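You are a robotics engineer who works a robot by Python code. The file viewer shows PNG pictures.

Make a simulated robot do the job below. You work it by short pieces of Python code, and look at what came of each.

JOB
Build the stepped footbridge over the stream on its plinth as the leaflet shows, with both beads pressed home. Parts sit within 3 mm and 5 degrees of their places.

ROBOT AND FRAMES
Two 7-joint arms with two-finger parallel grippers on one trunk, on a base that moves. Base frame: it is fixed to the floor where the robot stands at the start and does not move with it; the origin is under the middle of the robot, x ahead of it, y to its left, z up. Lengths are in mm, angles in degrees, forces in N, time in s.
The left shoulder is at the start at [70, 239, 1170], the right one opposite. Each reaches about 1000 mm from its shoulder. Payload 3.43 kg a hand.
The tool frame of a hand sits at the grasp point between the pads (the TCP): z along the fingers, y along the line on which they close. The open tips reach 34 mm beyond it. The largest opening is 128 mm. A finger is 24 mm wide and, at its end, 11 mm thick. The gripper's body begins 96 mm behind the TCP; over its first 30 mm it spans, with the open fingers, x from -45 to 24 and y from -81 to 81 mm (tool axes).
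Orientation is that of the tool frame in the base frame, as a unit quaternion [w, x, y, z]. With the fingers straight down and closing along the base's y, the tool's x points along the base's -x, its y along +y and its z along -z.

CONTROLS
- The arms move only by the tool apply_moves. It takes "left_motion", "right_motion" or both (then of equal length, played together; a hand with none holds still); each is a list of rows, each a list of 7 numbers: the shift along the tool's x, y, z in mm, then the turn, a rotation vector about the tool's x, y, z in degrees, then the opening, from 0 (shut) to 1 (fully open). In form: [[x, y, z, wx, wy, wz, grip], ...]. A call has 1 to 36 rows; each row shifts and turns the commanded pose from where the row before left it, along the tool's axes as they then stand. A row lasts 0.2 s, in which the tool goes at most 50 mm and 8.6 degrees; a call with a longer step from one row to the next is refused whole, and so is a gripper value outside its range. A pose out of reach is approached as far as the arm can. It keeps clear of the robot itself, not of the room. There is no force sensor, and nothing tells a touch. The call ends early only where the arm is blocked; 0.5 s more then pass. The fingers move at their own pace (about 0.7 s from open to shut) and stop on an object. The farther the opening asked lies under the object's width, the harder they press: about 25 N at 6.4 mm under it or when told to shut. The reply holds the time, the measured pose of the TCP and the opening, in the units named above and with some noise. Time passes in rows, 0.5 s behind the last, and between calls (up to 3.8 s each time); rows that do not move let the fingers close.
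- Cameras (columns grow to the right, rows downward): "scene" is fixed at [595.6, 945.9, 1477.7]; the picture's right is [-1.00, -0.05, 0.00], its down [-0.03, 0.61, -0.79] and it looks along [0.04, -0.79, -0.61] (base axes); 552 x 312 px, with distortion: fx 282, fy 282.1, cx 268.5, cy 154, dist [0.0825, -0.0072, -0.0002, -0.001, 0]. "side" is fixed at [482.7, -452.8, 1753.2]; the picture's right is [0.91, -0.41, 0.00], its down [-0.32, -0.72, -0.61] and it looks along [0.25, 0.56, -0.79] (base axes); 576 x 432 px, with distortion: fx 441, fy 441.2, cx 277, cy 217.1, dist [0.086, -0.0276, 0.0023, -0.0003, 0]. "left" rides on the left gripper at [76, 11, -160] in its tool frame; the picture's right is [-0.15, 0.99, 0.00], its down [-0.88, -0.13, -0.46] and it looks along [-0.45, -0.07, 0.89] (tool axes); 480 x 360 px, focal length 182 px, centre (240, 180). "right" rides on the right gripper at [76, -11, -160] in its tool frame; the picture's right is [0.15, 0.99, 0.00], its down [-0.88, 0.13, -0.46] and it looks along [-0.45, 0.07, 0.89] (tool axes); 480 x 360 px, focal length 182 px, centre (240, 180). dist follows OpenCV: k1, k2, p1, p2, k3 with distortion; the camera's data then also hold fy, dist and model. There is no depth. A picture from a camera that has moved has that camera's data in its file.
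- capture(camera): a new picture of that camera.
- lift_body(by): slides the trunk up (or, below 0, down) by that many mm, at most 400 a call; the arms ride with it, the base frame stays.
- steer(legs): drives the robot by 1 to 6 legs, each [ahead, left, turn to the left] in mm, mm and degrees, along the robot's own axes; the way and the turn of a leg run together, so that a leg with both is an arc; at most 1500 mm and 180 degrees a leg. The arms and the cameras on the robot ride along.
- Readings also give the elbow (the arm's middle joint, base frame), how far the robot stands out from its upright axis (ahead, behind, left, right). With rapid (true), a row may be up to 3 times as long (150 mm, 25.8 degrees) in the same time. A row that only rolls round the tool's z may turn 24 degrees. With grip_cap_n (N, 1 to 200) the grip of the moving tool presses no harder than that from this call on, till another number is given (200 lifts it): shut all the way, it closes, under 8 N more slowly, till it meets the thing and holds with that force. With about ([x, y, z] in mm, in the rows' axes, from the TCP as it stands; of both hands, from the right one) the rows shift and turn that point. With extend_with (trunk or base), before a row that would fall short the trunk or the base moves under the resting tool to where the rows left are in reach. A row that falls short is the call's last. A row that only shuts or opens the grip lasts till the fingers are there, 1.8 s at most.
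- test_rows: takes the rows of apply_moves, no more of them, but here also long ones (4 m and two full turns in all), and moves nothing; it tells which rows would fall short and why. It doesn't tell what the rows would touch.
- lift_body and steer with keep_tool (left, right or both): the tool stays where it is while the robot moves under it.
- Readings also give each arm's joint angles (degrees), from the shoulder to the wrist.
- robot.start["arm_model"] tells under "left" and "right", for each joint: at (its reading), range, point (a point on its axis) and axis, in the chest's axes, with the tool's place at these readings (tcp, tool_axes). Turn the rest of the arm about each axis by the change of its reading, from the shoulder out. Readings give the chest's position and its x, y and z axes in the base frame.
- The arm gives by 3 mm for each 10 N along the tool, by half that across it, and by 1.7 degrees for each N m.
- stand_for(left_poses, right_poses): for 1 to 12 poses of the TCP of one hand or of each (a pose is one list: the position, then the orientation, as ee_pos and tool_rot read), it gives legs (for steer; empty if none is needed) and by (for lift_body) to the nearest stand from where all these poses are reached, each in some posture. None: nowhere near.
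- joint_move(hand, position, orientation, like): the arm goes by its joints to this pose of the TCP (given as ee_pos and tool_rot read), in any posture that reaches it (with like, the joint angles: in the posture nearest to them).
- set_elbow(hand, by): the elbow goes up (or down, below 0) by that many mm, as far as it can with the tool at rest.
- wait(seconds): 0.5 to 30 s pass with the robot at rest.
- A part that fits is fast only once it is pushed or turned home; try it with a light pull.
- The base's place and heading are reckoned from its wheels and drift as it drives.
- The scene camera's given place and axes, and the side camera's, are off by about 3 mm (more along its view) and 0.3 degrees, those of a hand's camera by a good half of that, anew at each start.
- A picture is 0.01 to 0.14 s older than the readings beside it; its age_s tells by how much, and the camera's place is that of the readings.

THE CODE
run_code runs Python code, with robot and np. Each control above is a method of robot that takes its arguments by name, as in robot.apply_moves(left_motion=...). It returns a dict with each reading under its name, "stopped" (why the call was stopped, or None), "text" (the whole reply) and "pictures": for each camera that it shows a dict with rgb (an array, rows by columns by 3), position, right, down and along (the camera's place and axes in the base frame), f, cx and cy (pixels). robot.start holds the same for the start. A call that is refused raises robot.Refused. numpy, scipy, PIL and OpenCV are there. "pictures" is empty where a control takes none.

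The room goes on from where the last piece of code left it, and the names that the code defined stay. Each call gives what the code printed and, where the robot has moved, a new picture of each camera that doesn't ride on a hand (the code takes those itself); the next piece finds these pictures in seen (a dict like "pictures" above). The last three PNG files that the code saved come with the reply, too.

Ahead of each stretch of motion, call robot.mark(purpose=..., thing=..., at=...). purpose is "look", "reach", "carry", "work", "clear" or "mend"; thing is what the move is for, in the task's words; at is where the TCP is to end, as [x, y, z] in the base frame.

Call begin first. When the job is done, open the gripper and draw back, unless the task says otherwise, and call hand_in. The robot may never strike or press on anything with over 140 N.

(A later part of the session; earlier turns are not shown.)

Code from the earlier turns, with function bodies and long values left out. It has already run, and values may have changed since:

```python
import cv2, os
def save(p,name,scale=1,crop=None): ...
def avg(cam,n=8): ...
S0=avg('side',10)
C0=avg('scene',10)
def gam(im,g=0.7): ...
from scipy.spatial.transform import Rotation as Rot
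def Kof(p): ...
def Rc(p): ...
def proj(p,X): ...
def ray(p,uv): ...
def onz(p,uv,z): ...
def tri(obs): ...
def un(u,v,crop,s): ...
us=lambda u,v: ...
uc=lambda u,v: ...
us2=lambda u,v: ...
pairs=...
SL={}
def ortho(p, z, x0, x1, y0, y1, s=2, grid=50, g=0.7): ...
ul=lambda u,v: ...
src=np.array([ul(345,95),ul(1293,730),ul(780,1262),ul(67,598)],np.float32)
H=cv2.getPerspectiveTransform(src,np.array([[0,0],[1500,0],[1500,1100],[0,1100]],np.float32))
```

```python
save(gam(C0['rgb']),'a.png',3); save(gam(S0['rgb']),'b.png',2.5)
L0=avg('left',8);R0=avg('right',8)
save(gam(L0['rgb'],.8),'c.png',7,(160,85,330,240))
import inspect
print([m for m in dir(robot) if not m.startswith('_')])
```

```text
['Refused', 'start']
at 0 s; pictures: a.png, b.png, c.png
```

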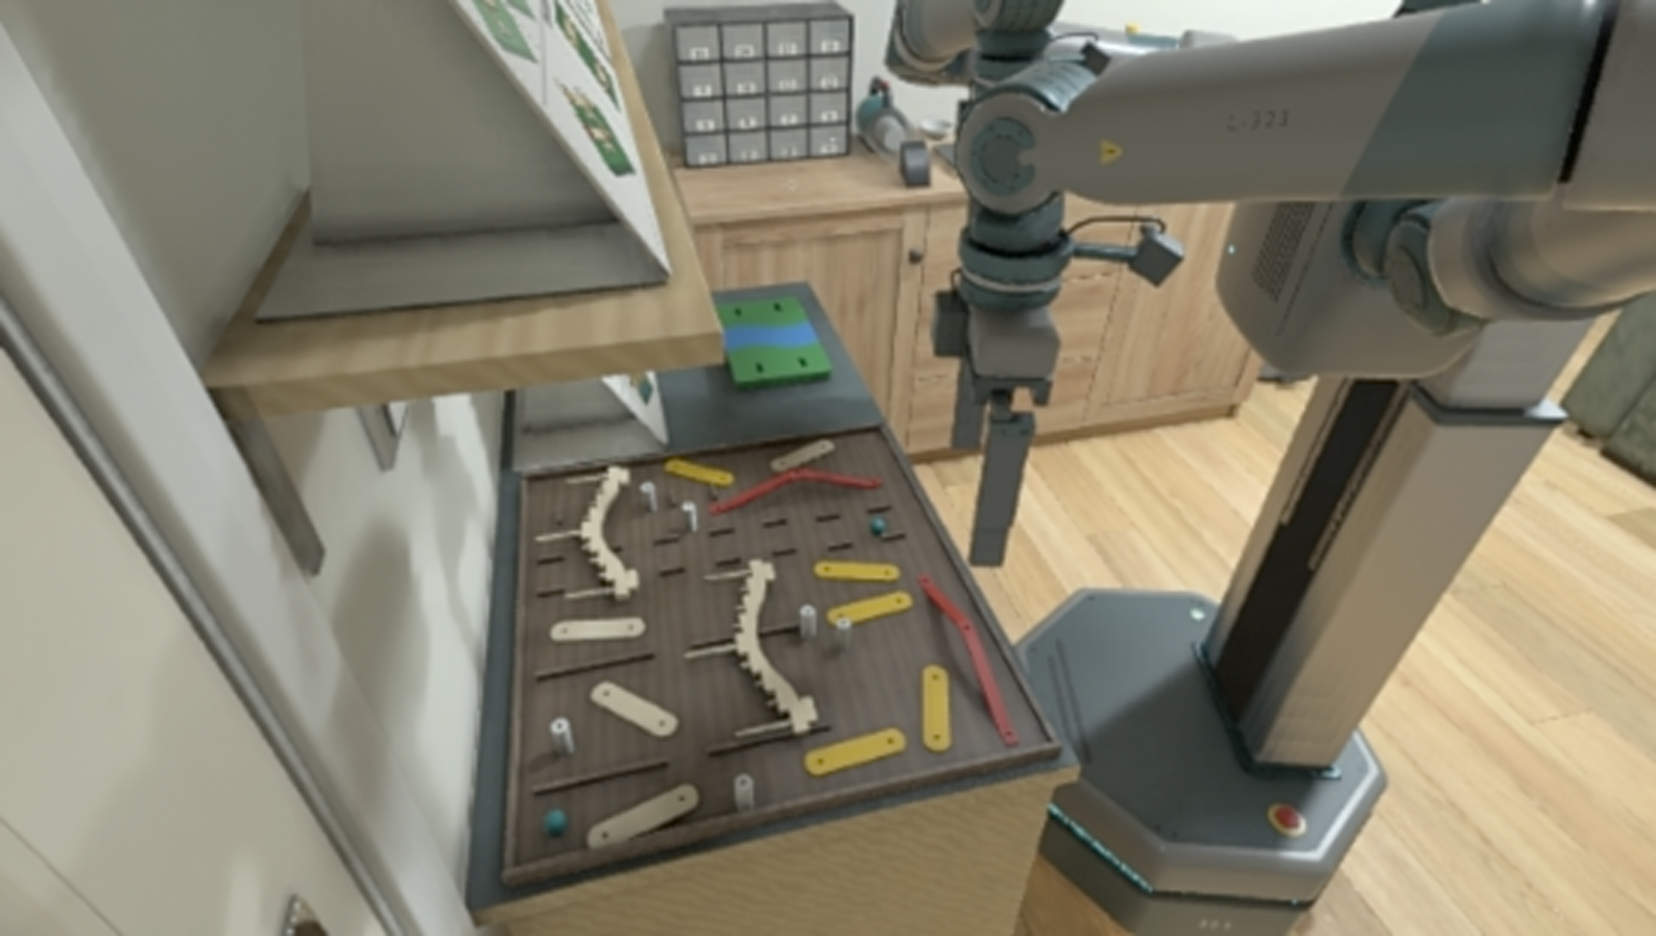

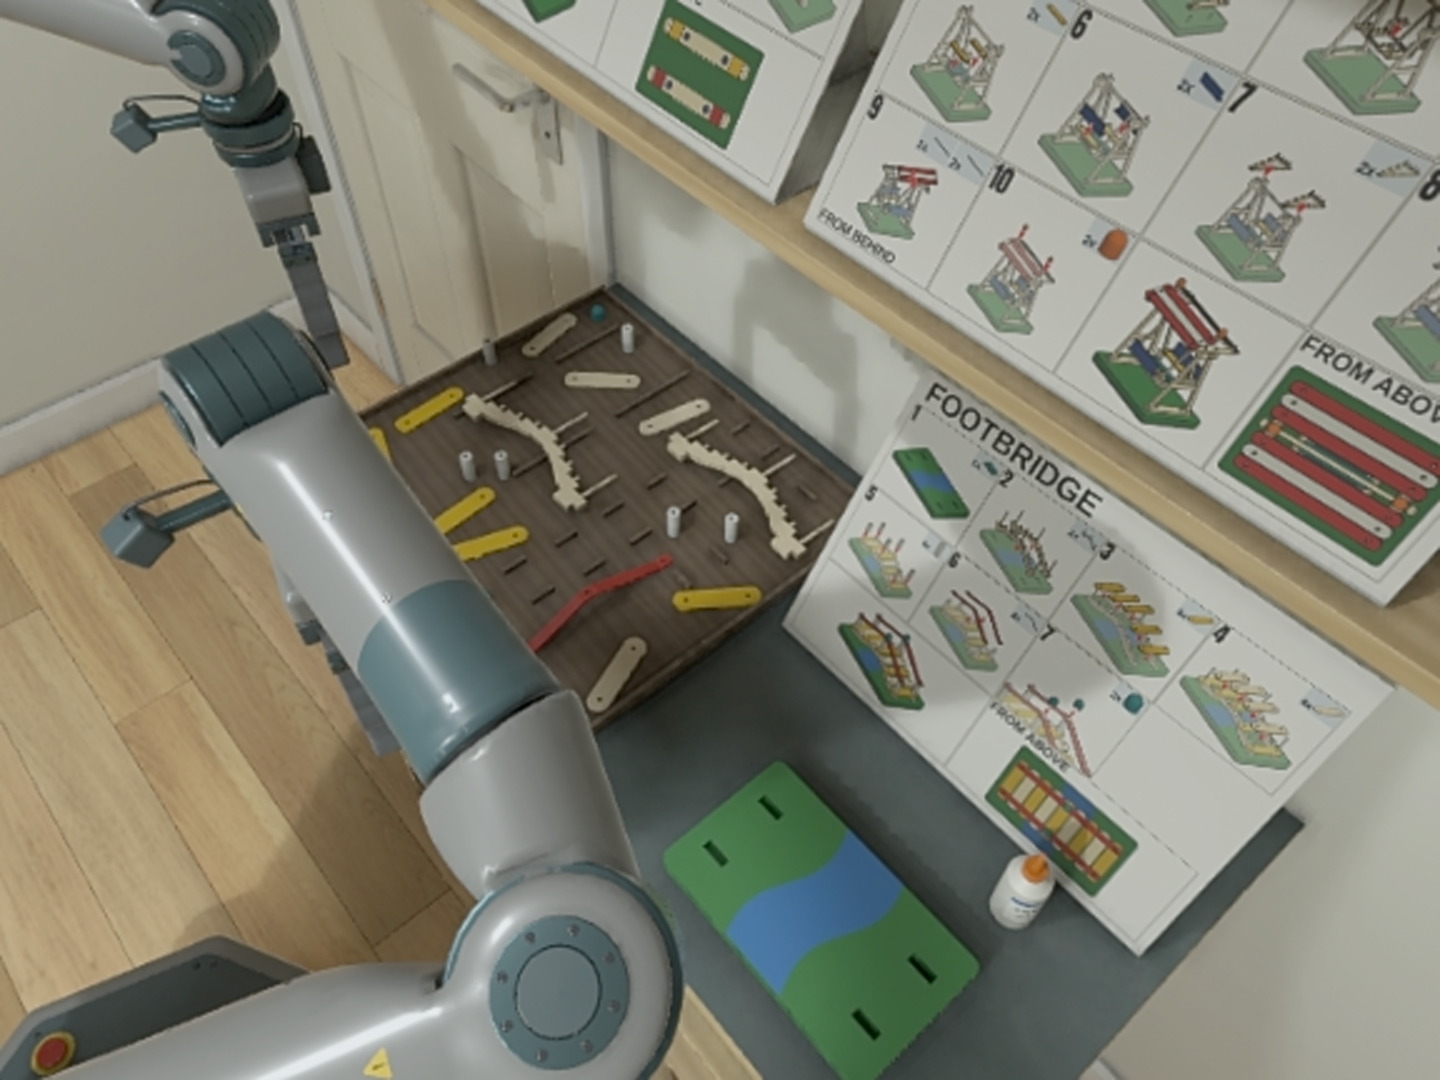

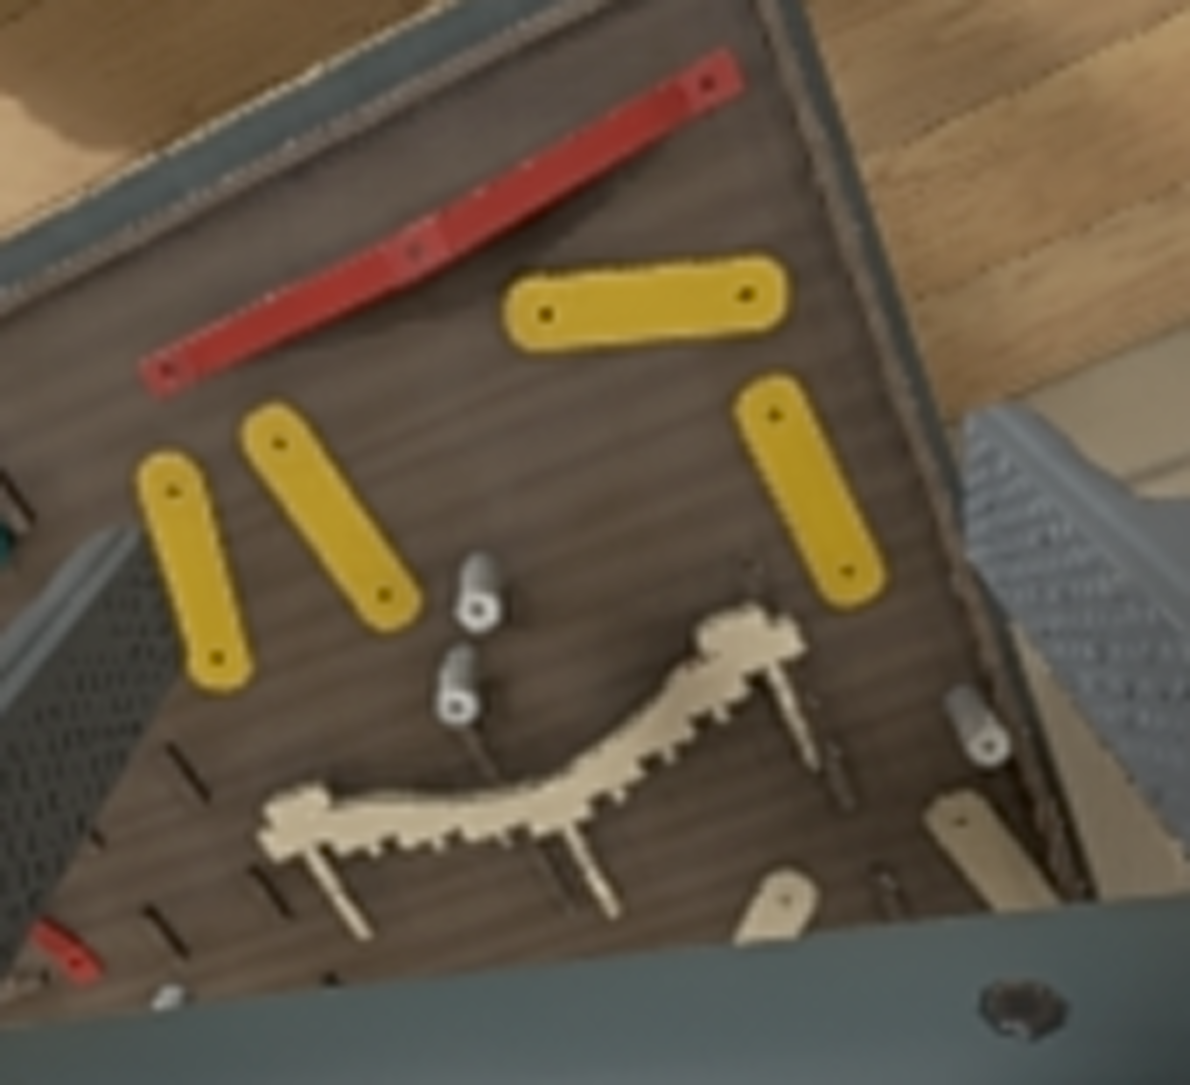

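```python
TH=np.radians(16.3); U=np.array([np.cos(TH),np.sin(TH),0]); V=np.array([-np.sin(TH),np.cos(TH),0]); Z=np.array([0,0,1.])
T2B=np.array([U,V,Z]).T
def tb(X): return np.asarray(X,float)@T2B      # base->table frame
def bt(X): return np.asarray(X,float)@T2B.T    # table->base
u3=lambda u,v:un(u,v,(0,0),3); u25=lambda u,v:un(u,v,(0,0),2.5)
def lineray(pa,a,b,pb,c):
    n=np.cross(ray(pa,a),ray(pa,b)); v=ray(pb,c); t=(pa['position']-pb['position'])@n/(v@n); return pb['position']+t*v
print('shelf bottom',tb(lineray(S0,u25(425,2),u25(1438,708),C0,u3(724,362))))
print('shelf top',tb(lineray(S0,u25(462,2),u25(1438,668),C0,u3(722,333))))
for z in [1180,1200,1220,1240]:
    print(z,tb(onz(S0,u25(425,2),z)),tb(onz(S0,u25(1438,708),z)),tb(onz(C0,u3(724,362),z)),tb(onz(C0,u3(230,420),z)))
print('bench corner',tb(tri([(C0,u3(1078,768)),(L0,un(533,126,(0,0),2))])[0]))
print('leaflet bottom',tb(onz(S0,u25(783,625),822)),tb(onz(S0,u25(1140,953),822)),tb(onz(C0,u3(667,443),822)))
print('bench far right',tb(onz(S0,u25(1303,822),822)),tb(onz(C0,u3(808,284),822)))
print('glue',tb(onz(S0,u25(1012,908),822)))
for z in [150,200,250]: print('base',z,onz(L0,un(245,143,(0,0),2),z),onz(L0,un(335,132,(0,0),2),z),onz(R0,un(432,122,(0,0),2),z),onz(R0,un(522,132,(0,0),2),z))
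for k,(a,b) in {'bead1':(812.15,584.13),'sl1':(825.7,514.6),'archfar':(870,250),'archnear':(680,400),'plinth':(707.5,-196)}.items(): print(k,tb([a,b,0]))
print({k:tb(v) for k,v in SL.items()})
AM=robot.start['arm_model']
def fk(h,q,full=False):
    m=AM[h]; R=np.eye(3); t=np.zeros(3); pts=[];axs=[]
    for i in range(7):
        a=np.array(m['axis'][i]);a=a/np.linalg.norm(a);p=np.array(m['point'][i])
        pts.append(R@p+t);axs.append(R@a)
        Ri=Rot.from_rotvec(a*np.radians(q[i]-m['at'][i])).as_matrix()
        t=R@(p-Ri@p)+t; R=R@Ri
    pos=R@np.array(m['tcp'])+t; Rt=R@np.array(m['tool_axes']).T
    return (pos,Rt,np.array(pts),np.array(axs)) if full else (pos,Rt)
q=np.array(AM['left']['at'])
for e in [2,10,20,30,40,60,90]:
    q[3]=e;_,_,pts,_=fk('left',q,True);print(e,np.linalg.norm(pts[5]-pts[1]))
```

```text
shelf bottom [ 791.92  380.33 1263.52]
shelf top [ 793.72  394.89 1287.54]
1180 [ 869.8   486.95 1180.  ] [ 872.93 -597.06 1180.  ] [ 774.28  239.79 1180.  ] [1070.28  241.76 1180.  ]
1200 [ 851.19  450.07 1200.  ] [ 854.2  -596.12 1200.  ] [ 778.51  273.44 1200.  ] [1054.62  275.28 1200.  ]
1220 [ 832.57  413.19 1220.  ] [ 835.47 -595.18 1220.  ] [ 782.73  307.1  1220.  ] [1038.96  308.8  1220.  ]
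1240 [ 813.95  376.31 1240.  ] [ 816.75 -594.24 1240.  ] [ 786.95  340.75 1240.  ] [1023.29  342.32 1240.  ]
bench corner [505.55 375.94 812.13]
leaflet bottom [ 805.22 -156.73  822.  ] [ 808.74 -575.87  822.  ] [ 804.23 -175.47  822.  ]
bench far right [1011.67 -597.7   822.  ] [ 513.28 -590.49  822.  ]
glue [ 757.58 -487.11  822.  ]
base 150 [ 254.34 -150.34  150.  ] [265.03  88.43 150.  ] [ 266.14 -125.03  150.  ] [253.79 107.32 150.  ]
base 200 [ 261.62 -123.22  200.  ] [271.82 104.68 200.  ] [ 270.66 -118.63  200.  ] [258.87 103.26 200.  ]
base 250 [268.89 -96.09 250.  ] [278.61 120.93 250.  ] [ 275.19 -112.24  250.  ] [263.95  99.19 250.  ]
bead1 [943.45 332.71   0.  ]
sl1 [936.94 262.17   0.  ]
archfar [905.2   -4.23   0.  ]
archnear [764.93 193.07   0.  ]
plinth [ 624.05 -386.69    0.  ]
{'slotFL': array([ 655.66, -298.72,  844.03]), 'slotNL': array([ 591.86, -298.8 ,  844.33]), 'slotFR': array([ 656.5 , -474.88,  844.34]), 'slotNR': array([ 591.94, -474.67,  845.03])}
2 765.9503640834637
10 767.7519987418154
20 764.8194642579058
30 756.1501515094892
40 741.8129753626898
60 696.6371151484045
90 590.6749819964432
at 0 s; pictures: none, as the robot has not moved
```

```python
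def q2R(q): return Rot.from_quat([q[1],q[2],q[3],q[0]]).as_matrix()
def R2q(R):
    q=Rot.from_matrix(R).as_quat(); return [q[3],q[0],q[1],q[2]]
def Rz(d): return Rot.from_euler('z',d,degrees=True).as_matrix()
def Rax(ax,d): ax=np.asarray(ax,float); return Rot.from_rotvec(ax/np.linalg.norm(ax)*np.radians(d)).as_matrix()
RD=np.diag([-1.,1,-1])
def down(yaw): return Rz(yaw)@RD     # yaw in the frame it is used in; 0: closing along y, camera towards -x
r=robot.capture(camera='left'); print(r.keys()); print(r['text'])
ps=[robot.capture(camera='left')['pictures']['left'] for i in range(6)]
for p in ps: print(p['position'],p['along'],p['age_s'], p['rgb'].mean())
print(np.std([p['rgb'].astype(float) for p in ps],0).mean())
t=robot.test_rows(left_motion=[[-150,-30,120,0,0,-16,0.3]]); print(t)
poses=[list(bt(p))+R2q(T2B@down(y)) for p,y in [((943,333,865),0),((937,262,880),0),((656,-491,950),0),((624,-491,900),90),((935,-4,865),0)]]
print(robot.stand_for(left_poses=poses))
```

```text
dict_keys(['stopped', 'text', 'taken', 'pictures'])
taken
[ 414.   445.1 1247.6] [ 0.45 -0.07 -0.89] 0.024 88.32670331790123
[ 414.   445.1 1247.6] [ 0.45 -0.07 -0.89] 0.024 88.66545524691358
[ 414.   445.1 1247.6] [ 0.45 -0.07 -0.89] 0.024 84.20413194444444
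[ 414.   445.1 1247.6] [ 0.45 -0.07 -0.89] 0.024 91.45315200617284
[ 414.   445.1 1247.6] [ 0.45 -0.07 -0.89] 0.024 91.67742669753086
[ 414.   445.1 1247.6] [ 0.45 -0.07 -0.89] 0.024 86.32260416666666
2.7379570916208693
{'stopped': None, 'text': 'every row is in reach', 'every row is in reach': '', 'pictures': {}}
{'stopped': None, 'text': 'legs: [[225.0, -75.0, 0.0], [0.0, 0.0, -15.0]]\nby: 0.0', 'legs': [[225.0, -75.0, 0.0], [0.0, 0.0, -15.0]], 'by': 0.0, 'pictures': {}}
at 0 s; pictures: scene, side
```

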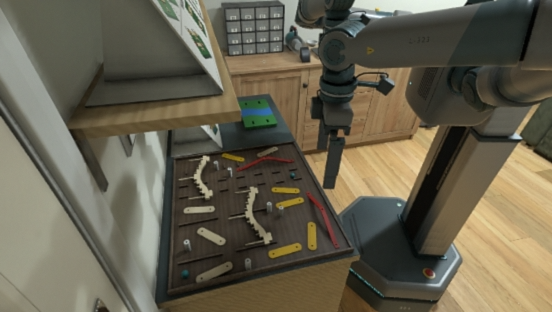

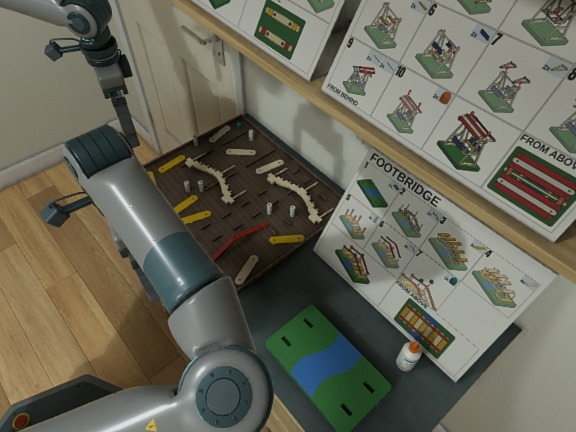

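```python
LOG=[]
ST={}
def upd(r):
    for k,v in r.items():
        if k not in('pictures','text'): ST[k]=v
    LOG.append({k:v for k,v in r.items() if k!='pictures'})
    return r
upd(robot.start)
robot.mark(purpose='reach',thing='arch',at=[752,267,938])
r=upd(robot.lift_body(by=-150)); print(r['text'])
print(ST['left_ee_pos'])
if r['stopped'] is None:
    r=upd(robot.steer(legs=[[200,-57,-10]])); print(r['text'])
L1=avg('left',10);R1=avg('right',10)
save(gam(L1['rgb'],.8),'a.png',3);save(gam(R1['rgb'],.8),'b.png',3)
```

```text
time_s: 2.2
left_ee_pos: [490.5, 432.9, 940.0]
left_tool_rot: [-0.001, -0.001, 1.0, -0.001]
left_width: 128.3
left_joint angles: [-22.6, 123.6, 24.6, 112.6, 118.1, -76.9, 33.2]
left_elbow: [196.1, 588.5, 1238.2]
right_ee_pos: [441.5, 29.3, 950.8]
right_tool_rot: [-0.002, 0.0, 1.0, -0.001]
right_width: 128.3
right_joint angles: [96.6, 10.6, -69.3, 112.7, -75.1, 107.4, -74.5]
right_elbow: [492.1, -290.2, 1081.0]
trunk travel left (down, up): [-500.0, 440.0]
robot x, y, heading: [4.0, 1.4, -0.1]
stands out: [568.0, 299.0, 679.0, 361.0]
chest position: [3.2, 1.3, 1020.6]
chest axes: [[1.0, 0.0, -0.0037], [0.0, 1.0, -0.0018], [0.0037, 0.0018, 1.0]]
[490.5, 432.9, 940.0]
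time_s: 4.3
left_ee_pos: [752.4, 270.7, 937.7]
left_tool_rot: [-0.001, 0.086, 0.996, -0.001]
left_width: 128.3
left_joint angles: [-22.8, 123.6, 24.5, 112.6, 118.0, -76.8, 33.2]
left_elbow: [485.4, 472.9, 1238.4]
right_ee_pos: [635.1, -120.6, 949.7]
right_tool_rot: [-0.001, 0.086, 0.996, 0.0]
right_width: 128.3
right_joint angles: [96.4, 10.7, -69.4, 112.8, -75.2, 107.4, -74.5]
right_elbow: [631.9, -442.8, 1077.7]
trunk travel left (down, up): [-501.0, 439.0]
robot x, y, heading: [192.1, -71.5, -10.0]
stands out: [568.0, 299.0, 679.0, 362.0]
chest position: [199.6, -71.6, 1019.6]
chest axes: [[0.9853, -0.1707, -0.0043], [0.1707, 0.9853, -0.0014], [0.0044, 0.0006, 1.0]]
at 4 s; pictures: scene, side, a.png, b.png
```

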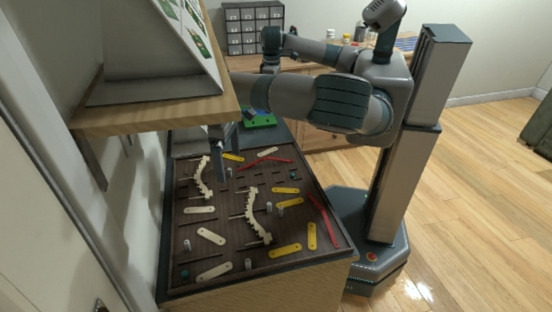

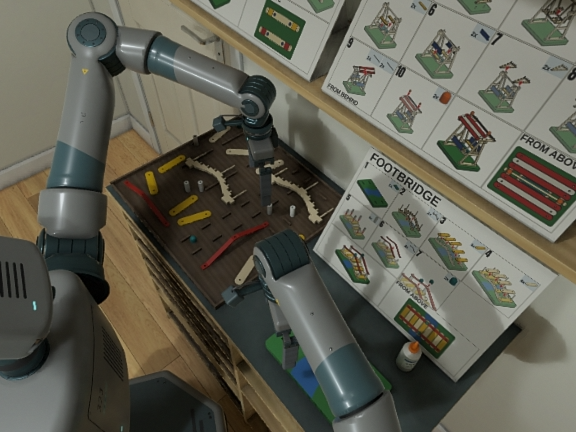

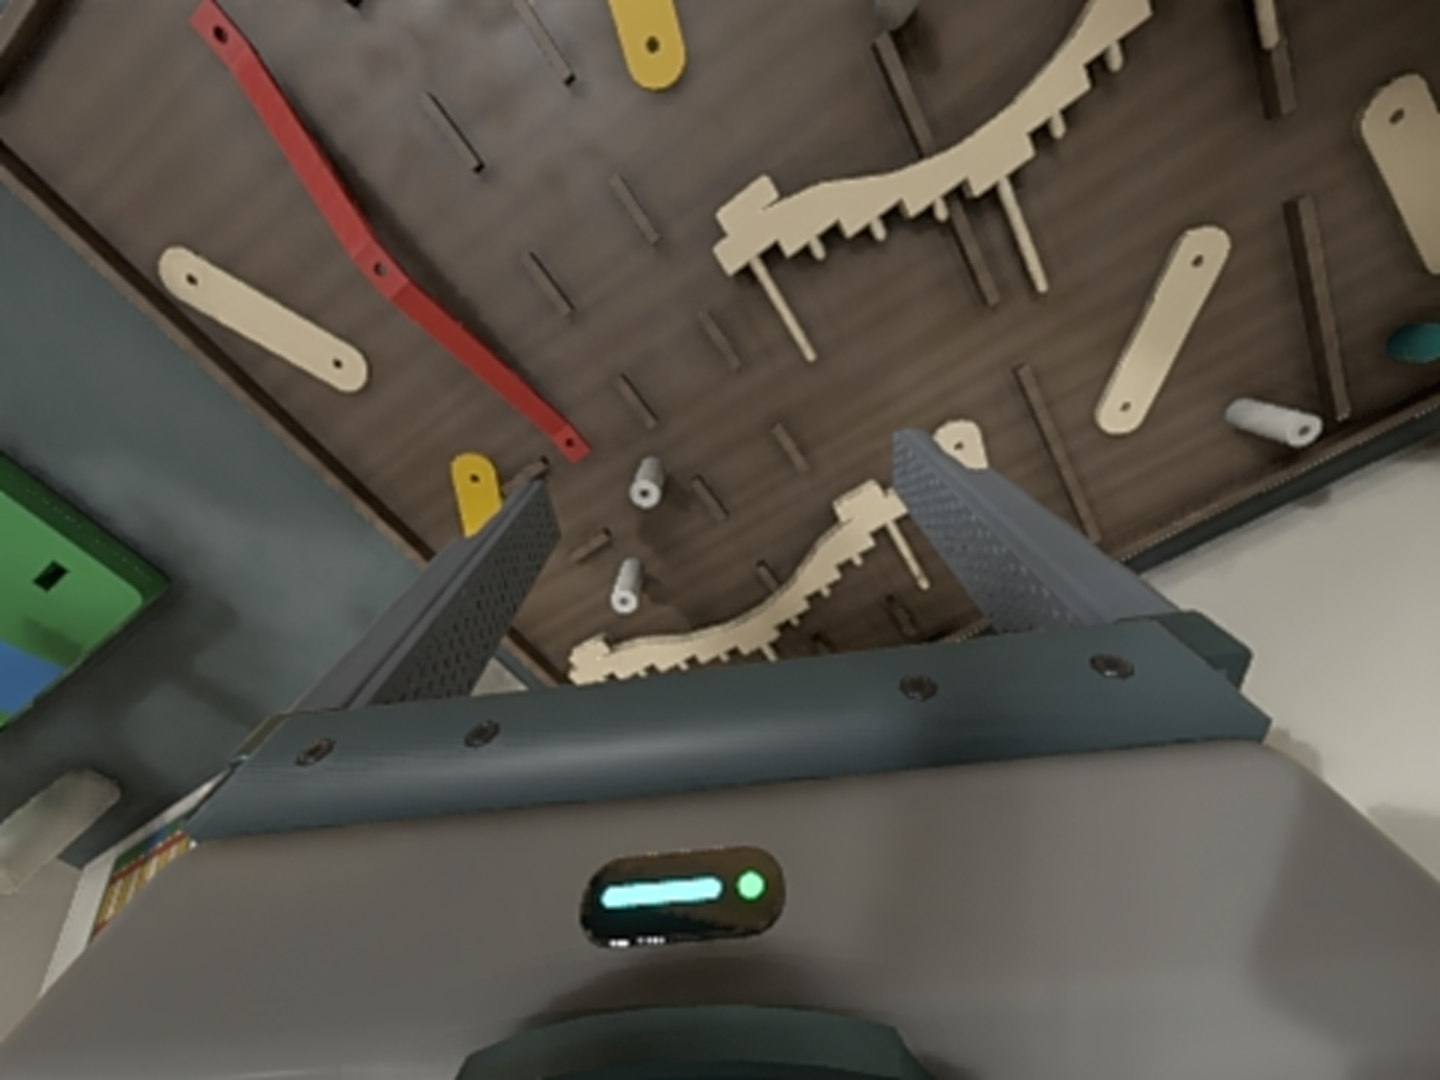

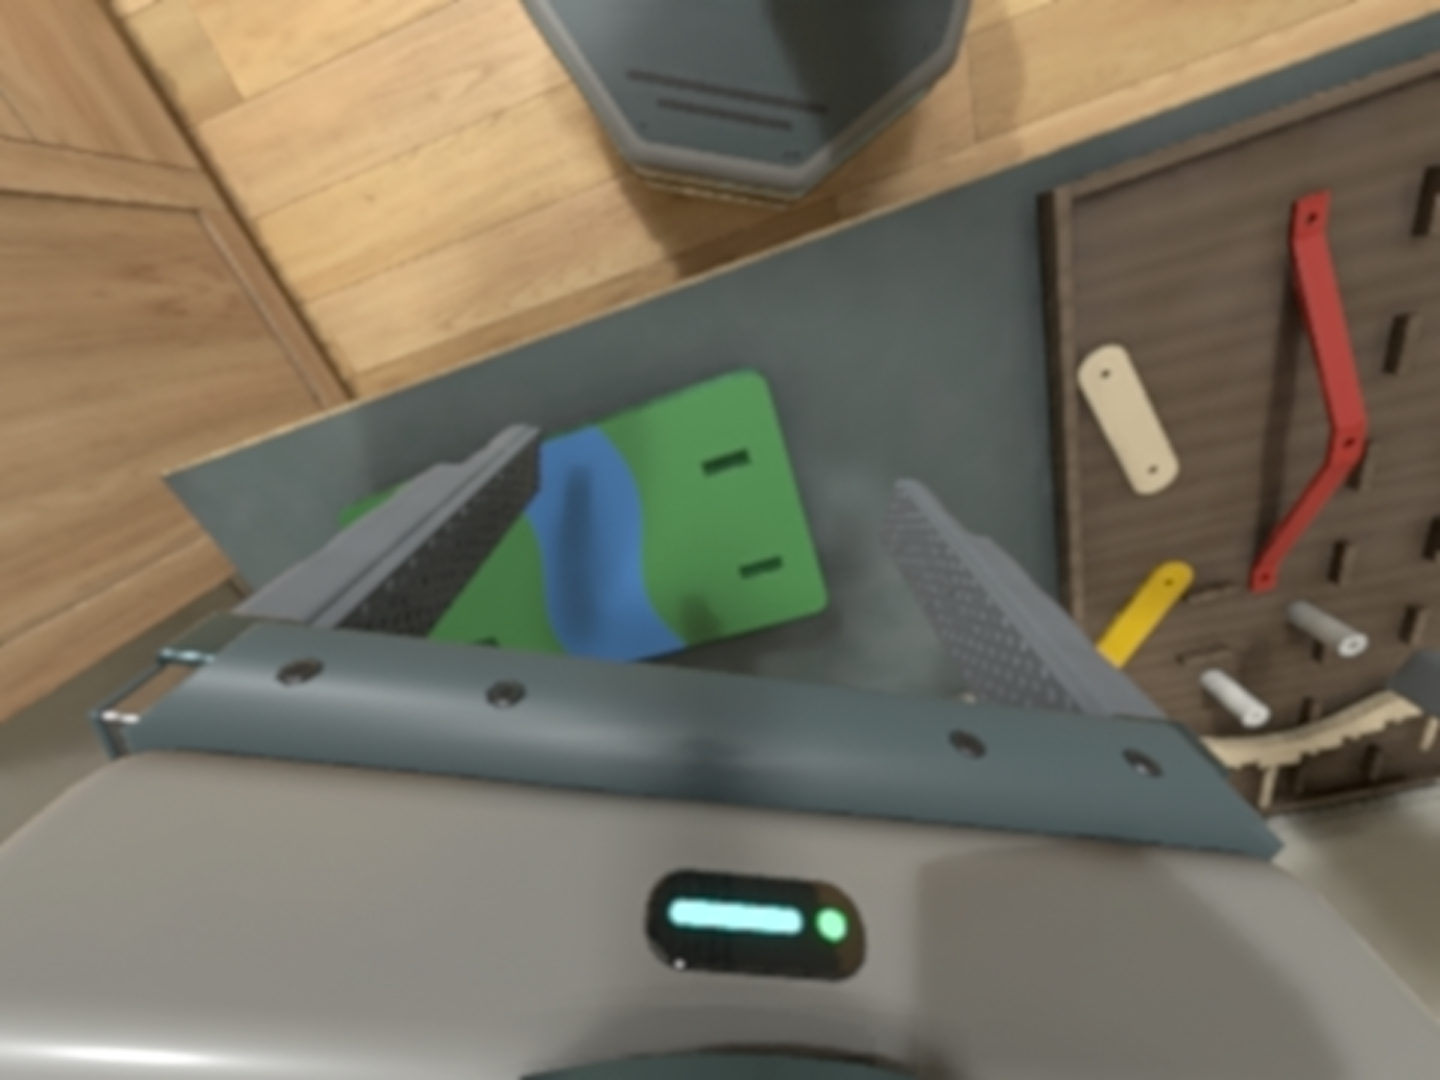

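```python
def plane_view(p,O,ex,ey,w,h,s=4,grid=10,g=0.8,lab=(0,0),key='rgb',sg=(1,1)):
    # O: world point of the picture's centre; ex: right; ey: up
    a=(np.arange(int(w*s))+.5)/s-w/2; b=h/2-(np.arange(int(h*s))+.5)/s
    A,B=np.meshgrid(a,b)
    X=np.asarray(O,float)+A[...,None]*ex+B[...,None]*ey
    uv=proj(p,X).astype(np.float32)
    im=cv2.remap(np.asarray(p[key]),uv[...,0],uv[...,1],cv2.INTER_LANCZOS4)
    if key!='rgb': return im
    im=gam(im,g).copy()
    if grid:
        for x in np.arange(np.ceil((lab[0]-w/2)/grid)*grid,lab[0]+w/2,grid):
            c=int(((x-lab[0])*sg[0]+w/2)*s); im[::6,c:c+1]=(0,255,255); cv2.putText(im,'%d'%x,(c+2,12),0,.4,(0,255,255),1)
        for y in np.arange(np.ceil((lab[1]-h/2)/grid)*grid,lab[1]+h/2,grid):
            r=int((h/2-(y-lab[1])*sg[1])*s); im[r:r+1,::6]=(0,255,255); cv2.putText(im,'%d'%y,(2,r-2),0,.4,(0,255,255),1)
    return im
def top(p,u,v,z,w,h,s=4,grid=10,g=.8): return plane_view(p,bt([u,v,z]),-V,U,w,h,s,grid,g,lab=(v,u),sg=(-1,1))
S1=avg('side',8)
save(np.vstack([top(L1,775,193,839,260,130,6),top(S0,775,193,839,260,130,6)]),'a.png')
save(np.vstack([top(L1,905,0,839,260,130,6),top(S0,905,0,839,260,130,6)]),'b.png')
save(np.vstack([top(R1,624,-387,844,260,160,5),top(S0,624,-387,844,260,160,5)]),'c.png')
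for p,h in((L1,'left'),(R1,'right')):
    R=q2R(ST[h+'_tool_rot']); print(R.T@(p['position']-ST[h+'_ee_pos']), '\n', Rc(p)@R)
print(repr(L1['position']), [float(x) for x in L1['along']], ST['left_tool_rot'])
```

```text
[  77.49   10.48 -159.08] 
 [[-0.14  0.99 -0.  ]
 [-0.88 -0.13 -0.45]
 [-0.45 -0.06  0.89]]
[  75.62  -10.59 -161.05] 
 [[ 0.15  0.99  0.  ]
 [-0.88  0.13 -0.45]
 [-0.45  0.06  0.89]]
array([ 678.2,  294.6, 1096.9]) [0.4305, -0.14250000000000002, -0.8911999999999998] [-0.001, 0.086, 0.996, -0.001]
at 4 s; pictures: a.png, b.png, c.png
```

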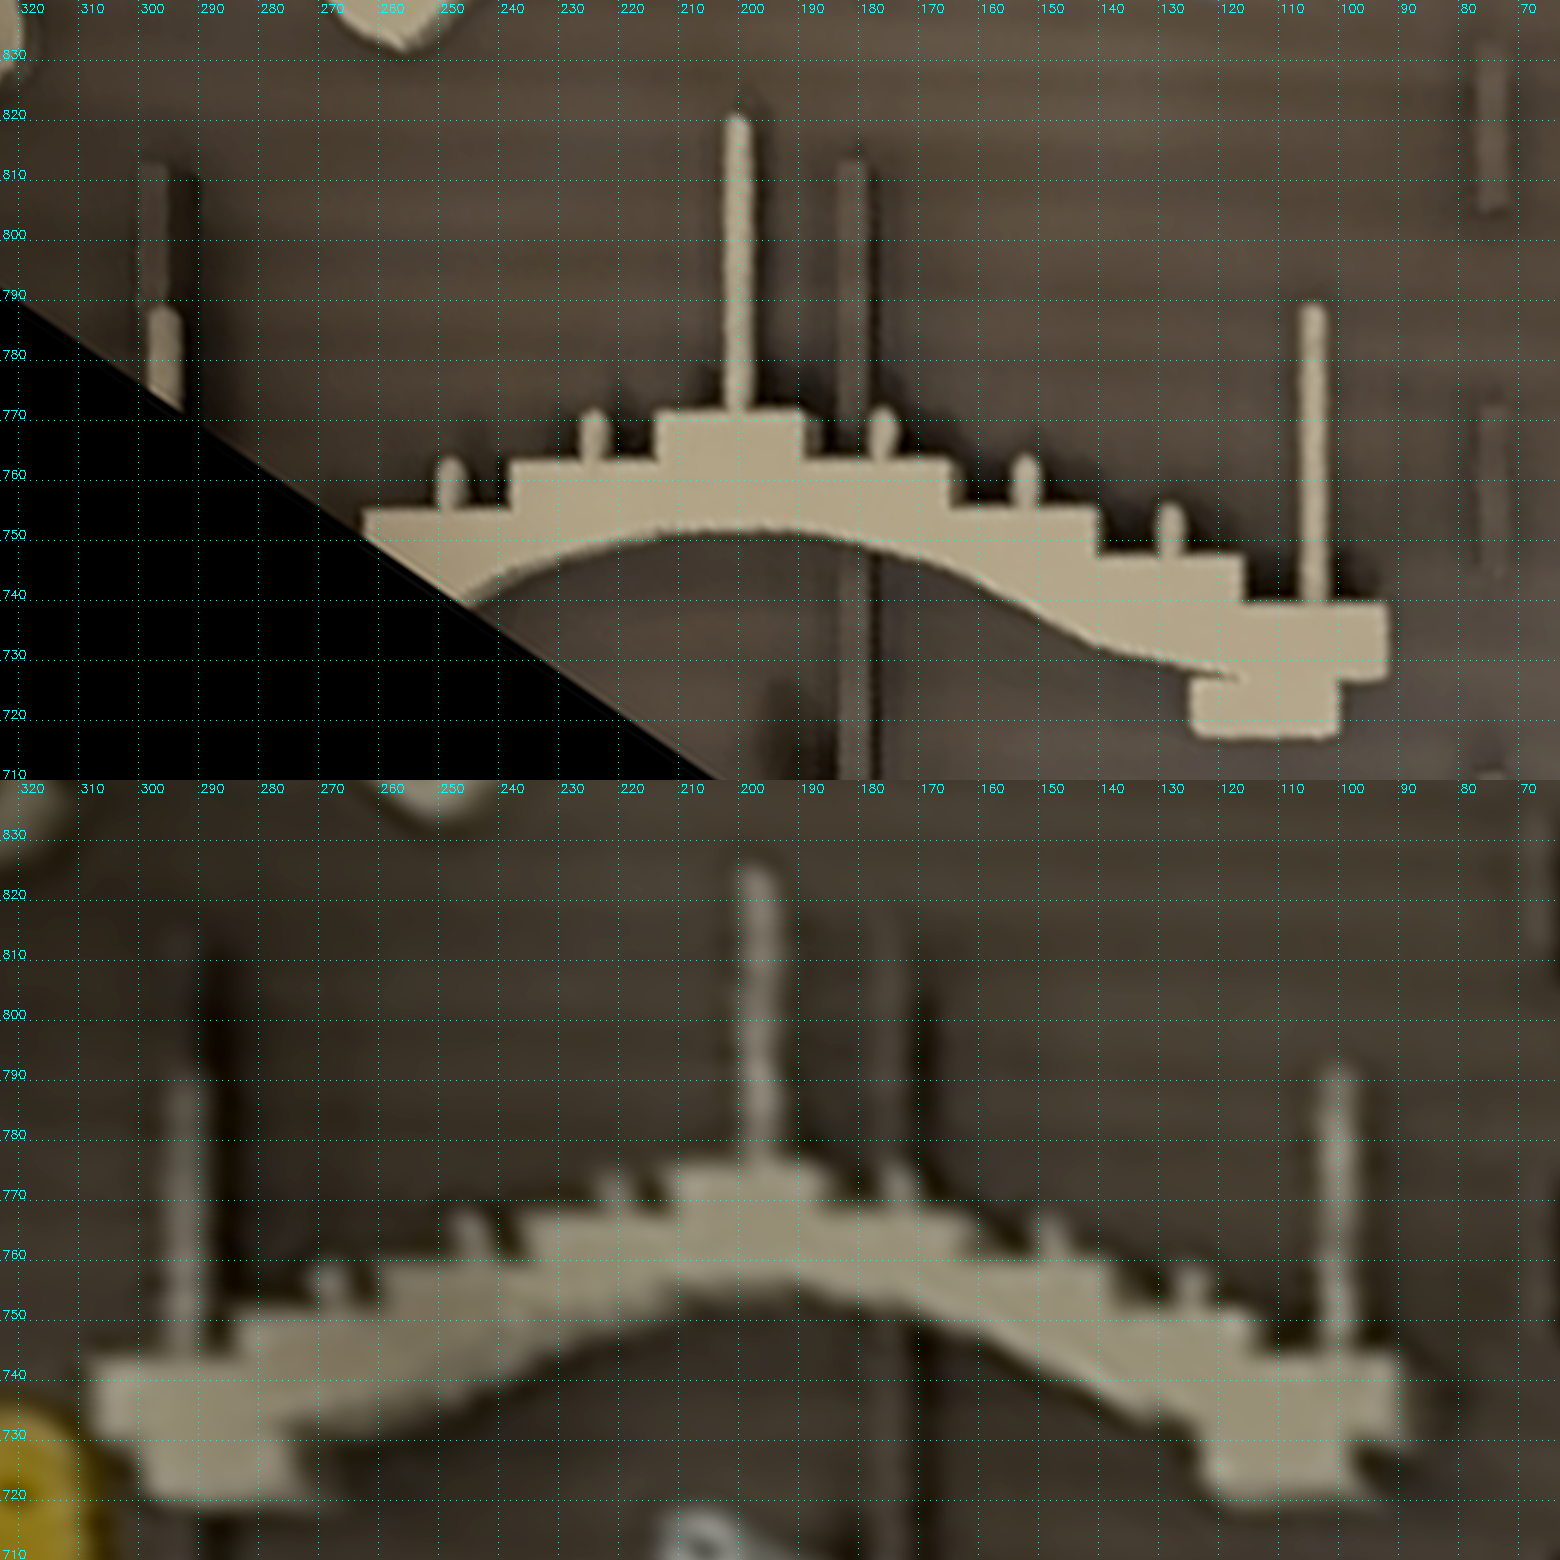

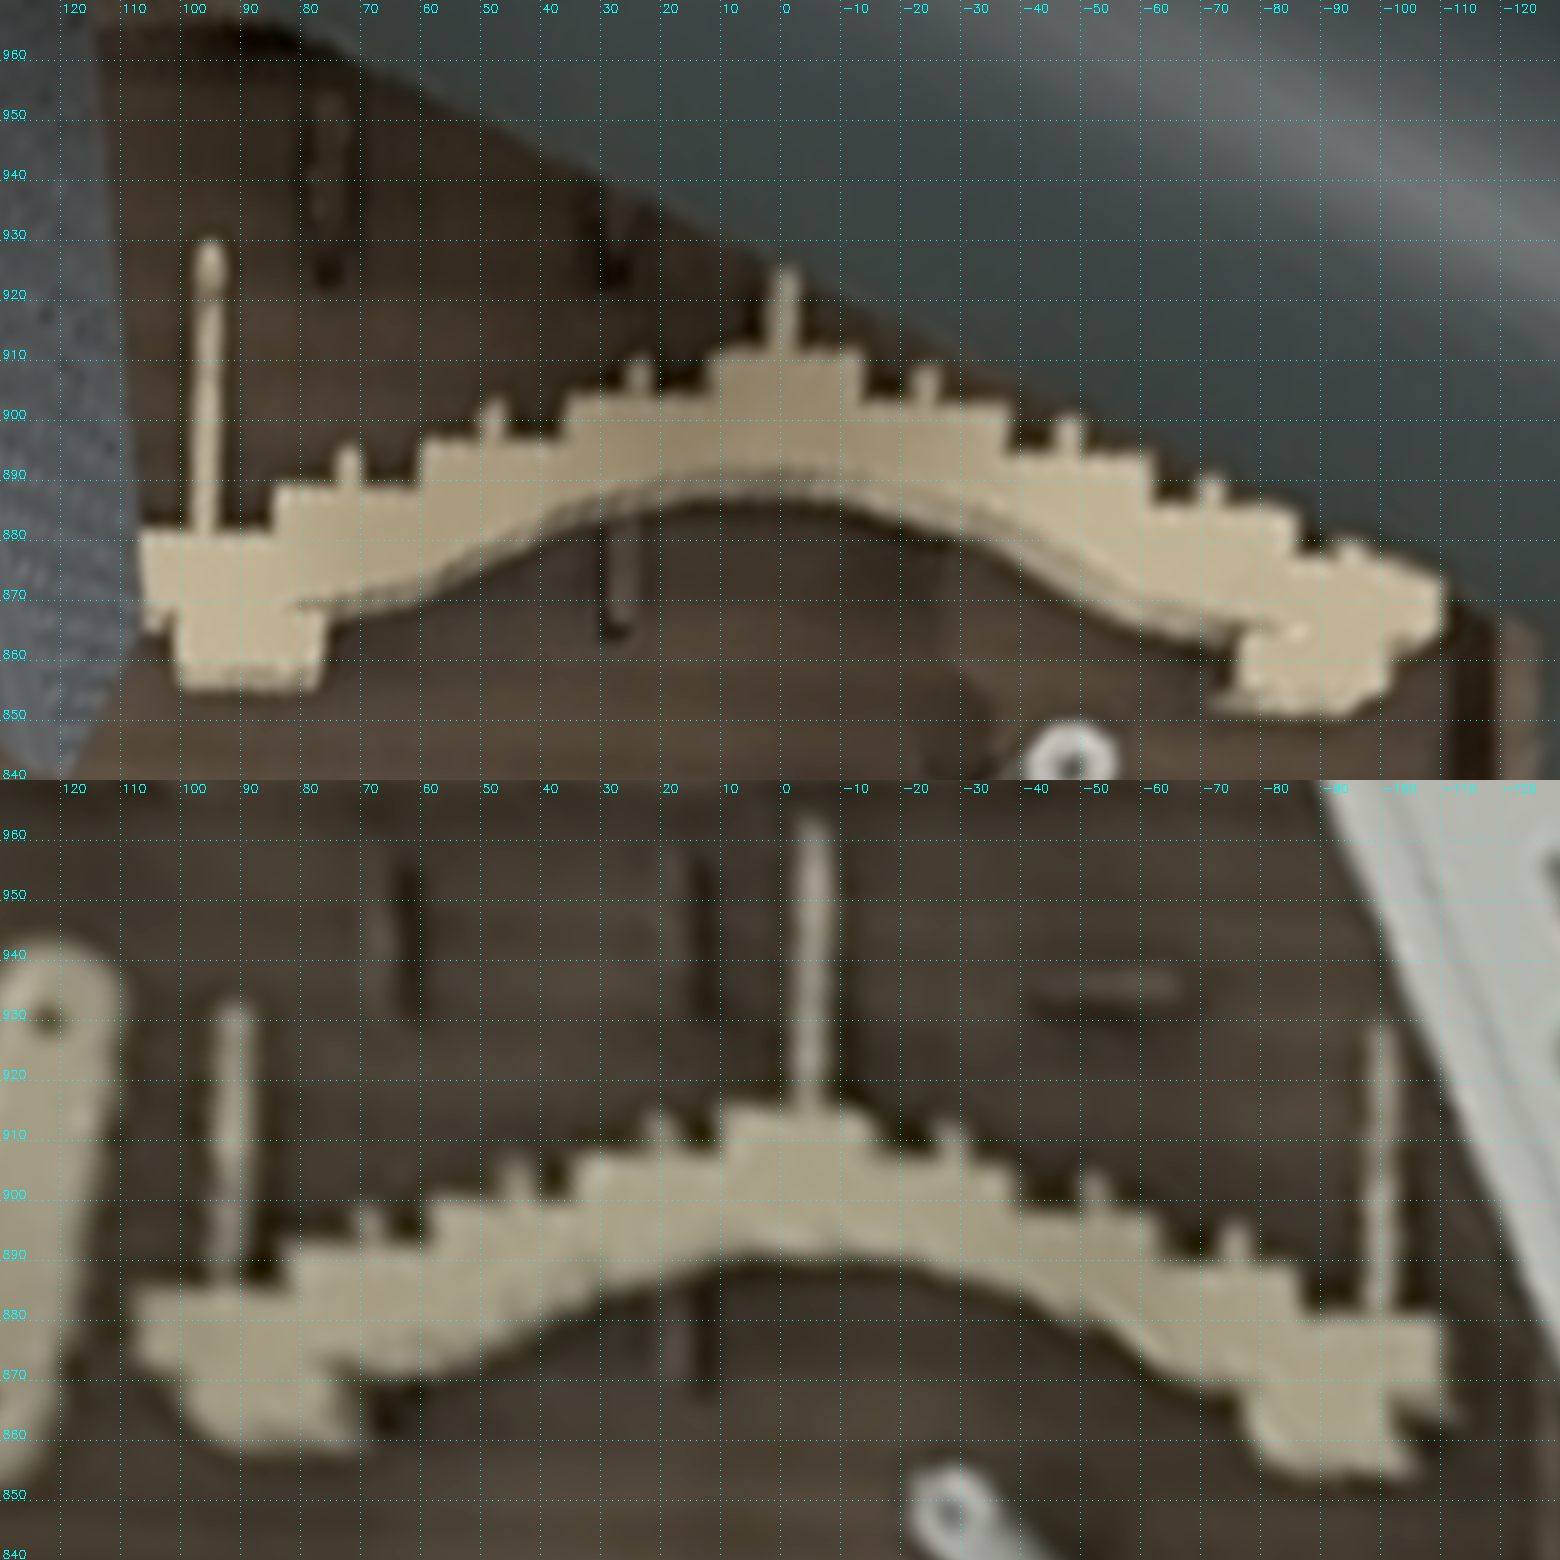

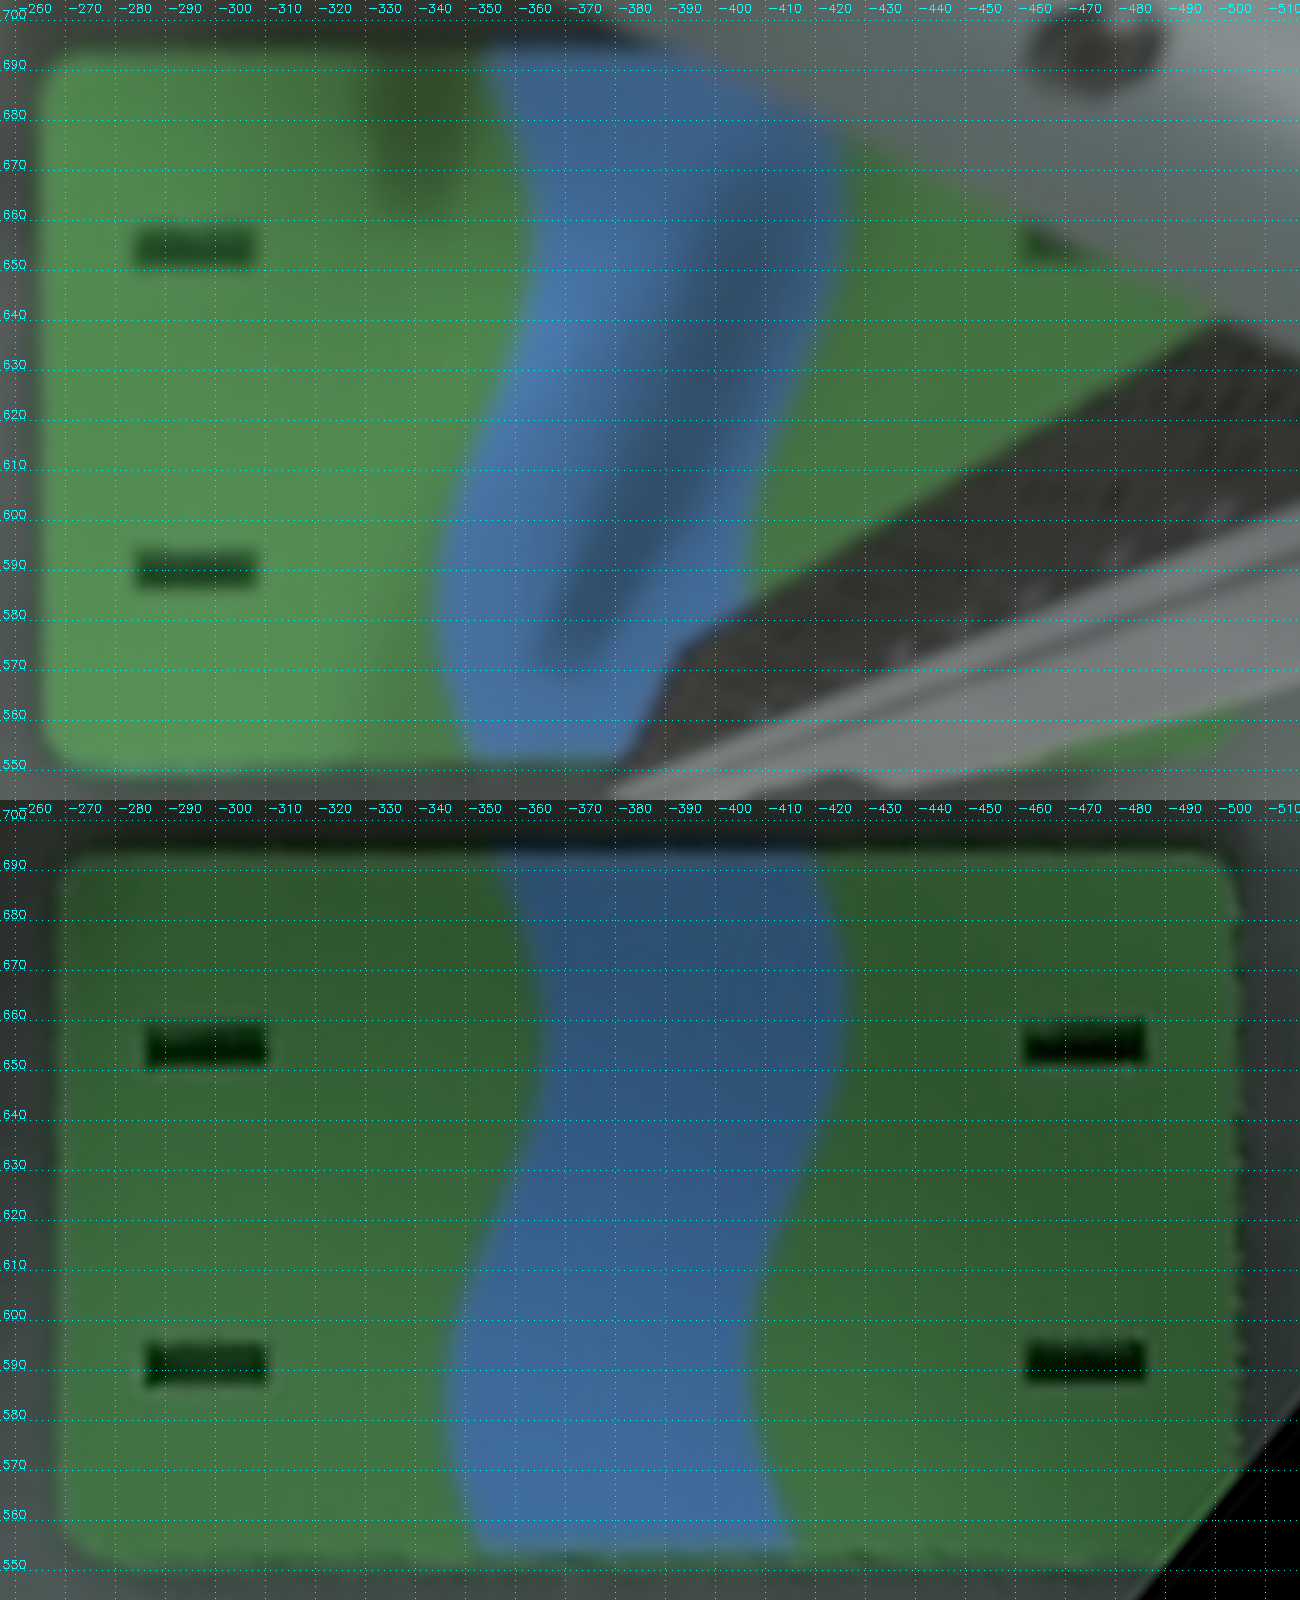

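```python
import datetime
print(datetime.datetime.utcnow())
rs=[]
for i in range(6):
    r=upd(robot.wait(seconds=0.5))
    pl=robot.capture(camera='left')['pictures']['left'];pr=robot.capture(camera='right')['pictures']['right']
    rs.append((r,pl,pr))
    print(r['time_s'],r['left_ee_pos'],r['left_tool_rot'],r['left_width'],pl['position'],np.round(pl['along']*1000,1),'|',r['right_ee_pos'],pr['position'])
for h,i in(('left',1),('right',2)):
    tt=[];RR=[]
    for e in rs:
        R=q2R(e[0][h+'_tool_rot']); tt.append(R.T@(e[i]['position']-e[0][h+'_ee_pos'])); RR.append(Rc(e[i])@R)
    print(h,np.mean(tt,0),np.std(tt,0)); print(np.round(np.mean(RR,0)*1000,1)); print(np.round(np.std(RR,0)*1000,1))
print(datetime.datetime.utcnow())
save(gam(L1['rgb'],.7),'a.png',6,(80,120,400,260))
```

```text
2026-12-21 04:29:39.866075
4.9 [752.0, 271.2, 937.7] [-0.001, 0.085, 0.996, -0.001] 128.3 [ 678.9  293.8 1098.8] [ 430.9 -142.1 -891.2] | [634.3, -118.4, 951.0] [ 558.6 -117.3 1110.9]
5.4 [751.9, 271.3, 937.7] [-0.001, 0.085, 0.996, -0.001] 128.3 [ 678.8  293.8 1098.8] [ 430.9 -142.1 -891.2] | [634.1, -118.4, 951.0] [ 558.5 -117.3 1110.9]
5.9 [751.9, 271.3, 937.7] [-0.001, 0.085, 0.996, -0.001] 128.3 [ 678.8  293.9 1098.8] [ 431.  -142.1 -891.1] | [634.1, -118.4, 951.0] [ 558.5 -117.3 1110.9]
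6.4 [751.9, 271.3, 937.7] [-0.001, 0.085, 0.996, -0.001] 128.3 [ 678.8  293.9 1098.8] [ 431.  -142.1 -891.1] | [634.1, -118.4, 951.0] [ 558.5 -117.3 1110.9]
6.9 [751.9, 271.3, 937.7] [-0.001, 0.085, 0.996, -0.001] 128.3 [ 678.8  293.9 1098.8] [ 430.9 -142.1 -891.1] | [634.1, -118.4, 951.0] [ 558.5 -117.3 1110.9]
7.4 [751.9, 271.3, 937.7] [-0.001, 0.085, 0.996, -0.001] 128.3 [ 678.8  293.9 1098.8] [ 430.9 -142.1 -891.1] | [634.1, -118.4, 951.0] [ 558.5 -117.3 1110.9]
left [  76.16    9.52 -160.98] [0.01 0.04 0.  ]
[[-144.4  989.5   -0.7]
 [-881.1 -128.9 -455.1]
 [-450.4  -65.1  890.5]]
[[0. 0. 0.]
 [0. 0. 0.]
 [0. 0. 0.]]
right [  74.68  -12.05 -159.89] [0.04 0.01 0.  ]
[[ 145.6  989.3    1.1]
 [-881.5  130.2 -454. ]
 [-449.3   65.1  891. ]]
[[0.1 0.  0. ]
 [0.  0.1 0. ]
 [0.  0.  0. ]]
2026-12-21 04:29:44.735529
at 7 s; pictures: scene, side, a.png
```

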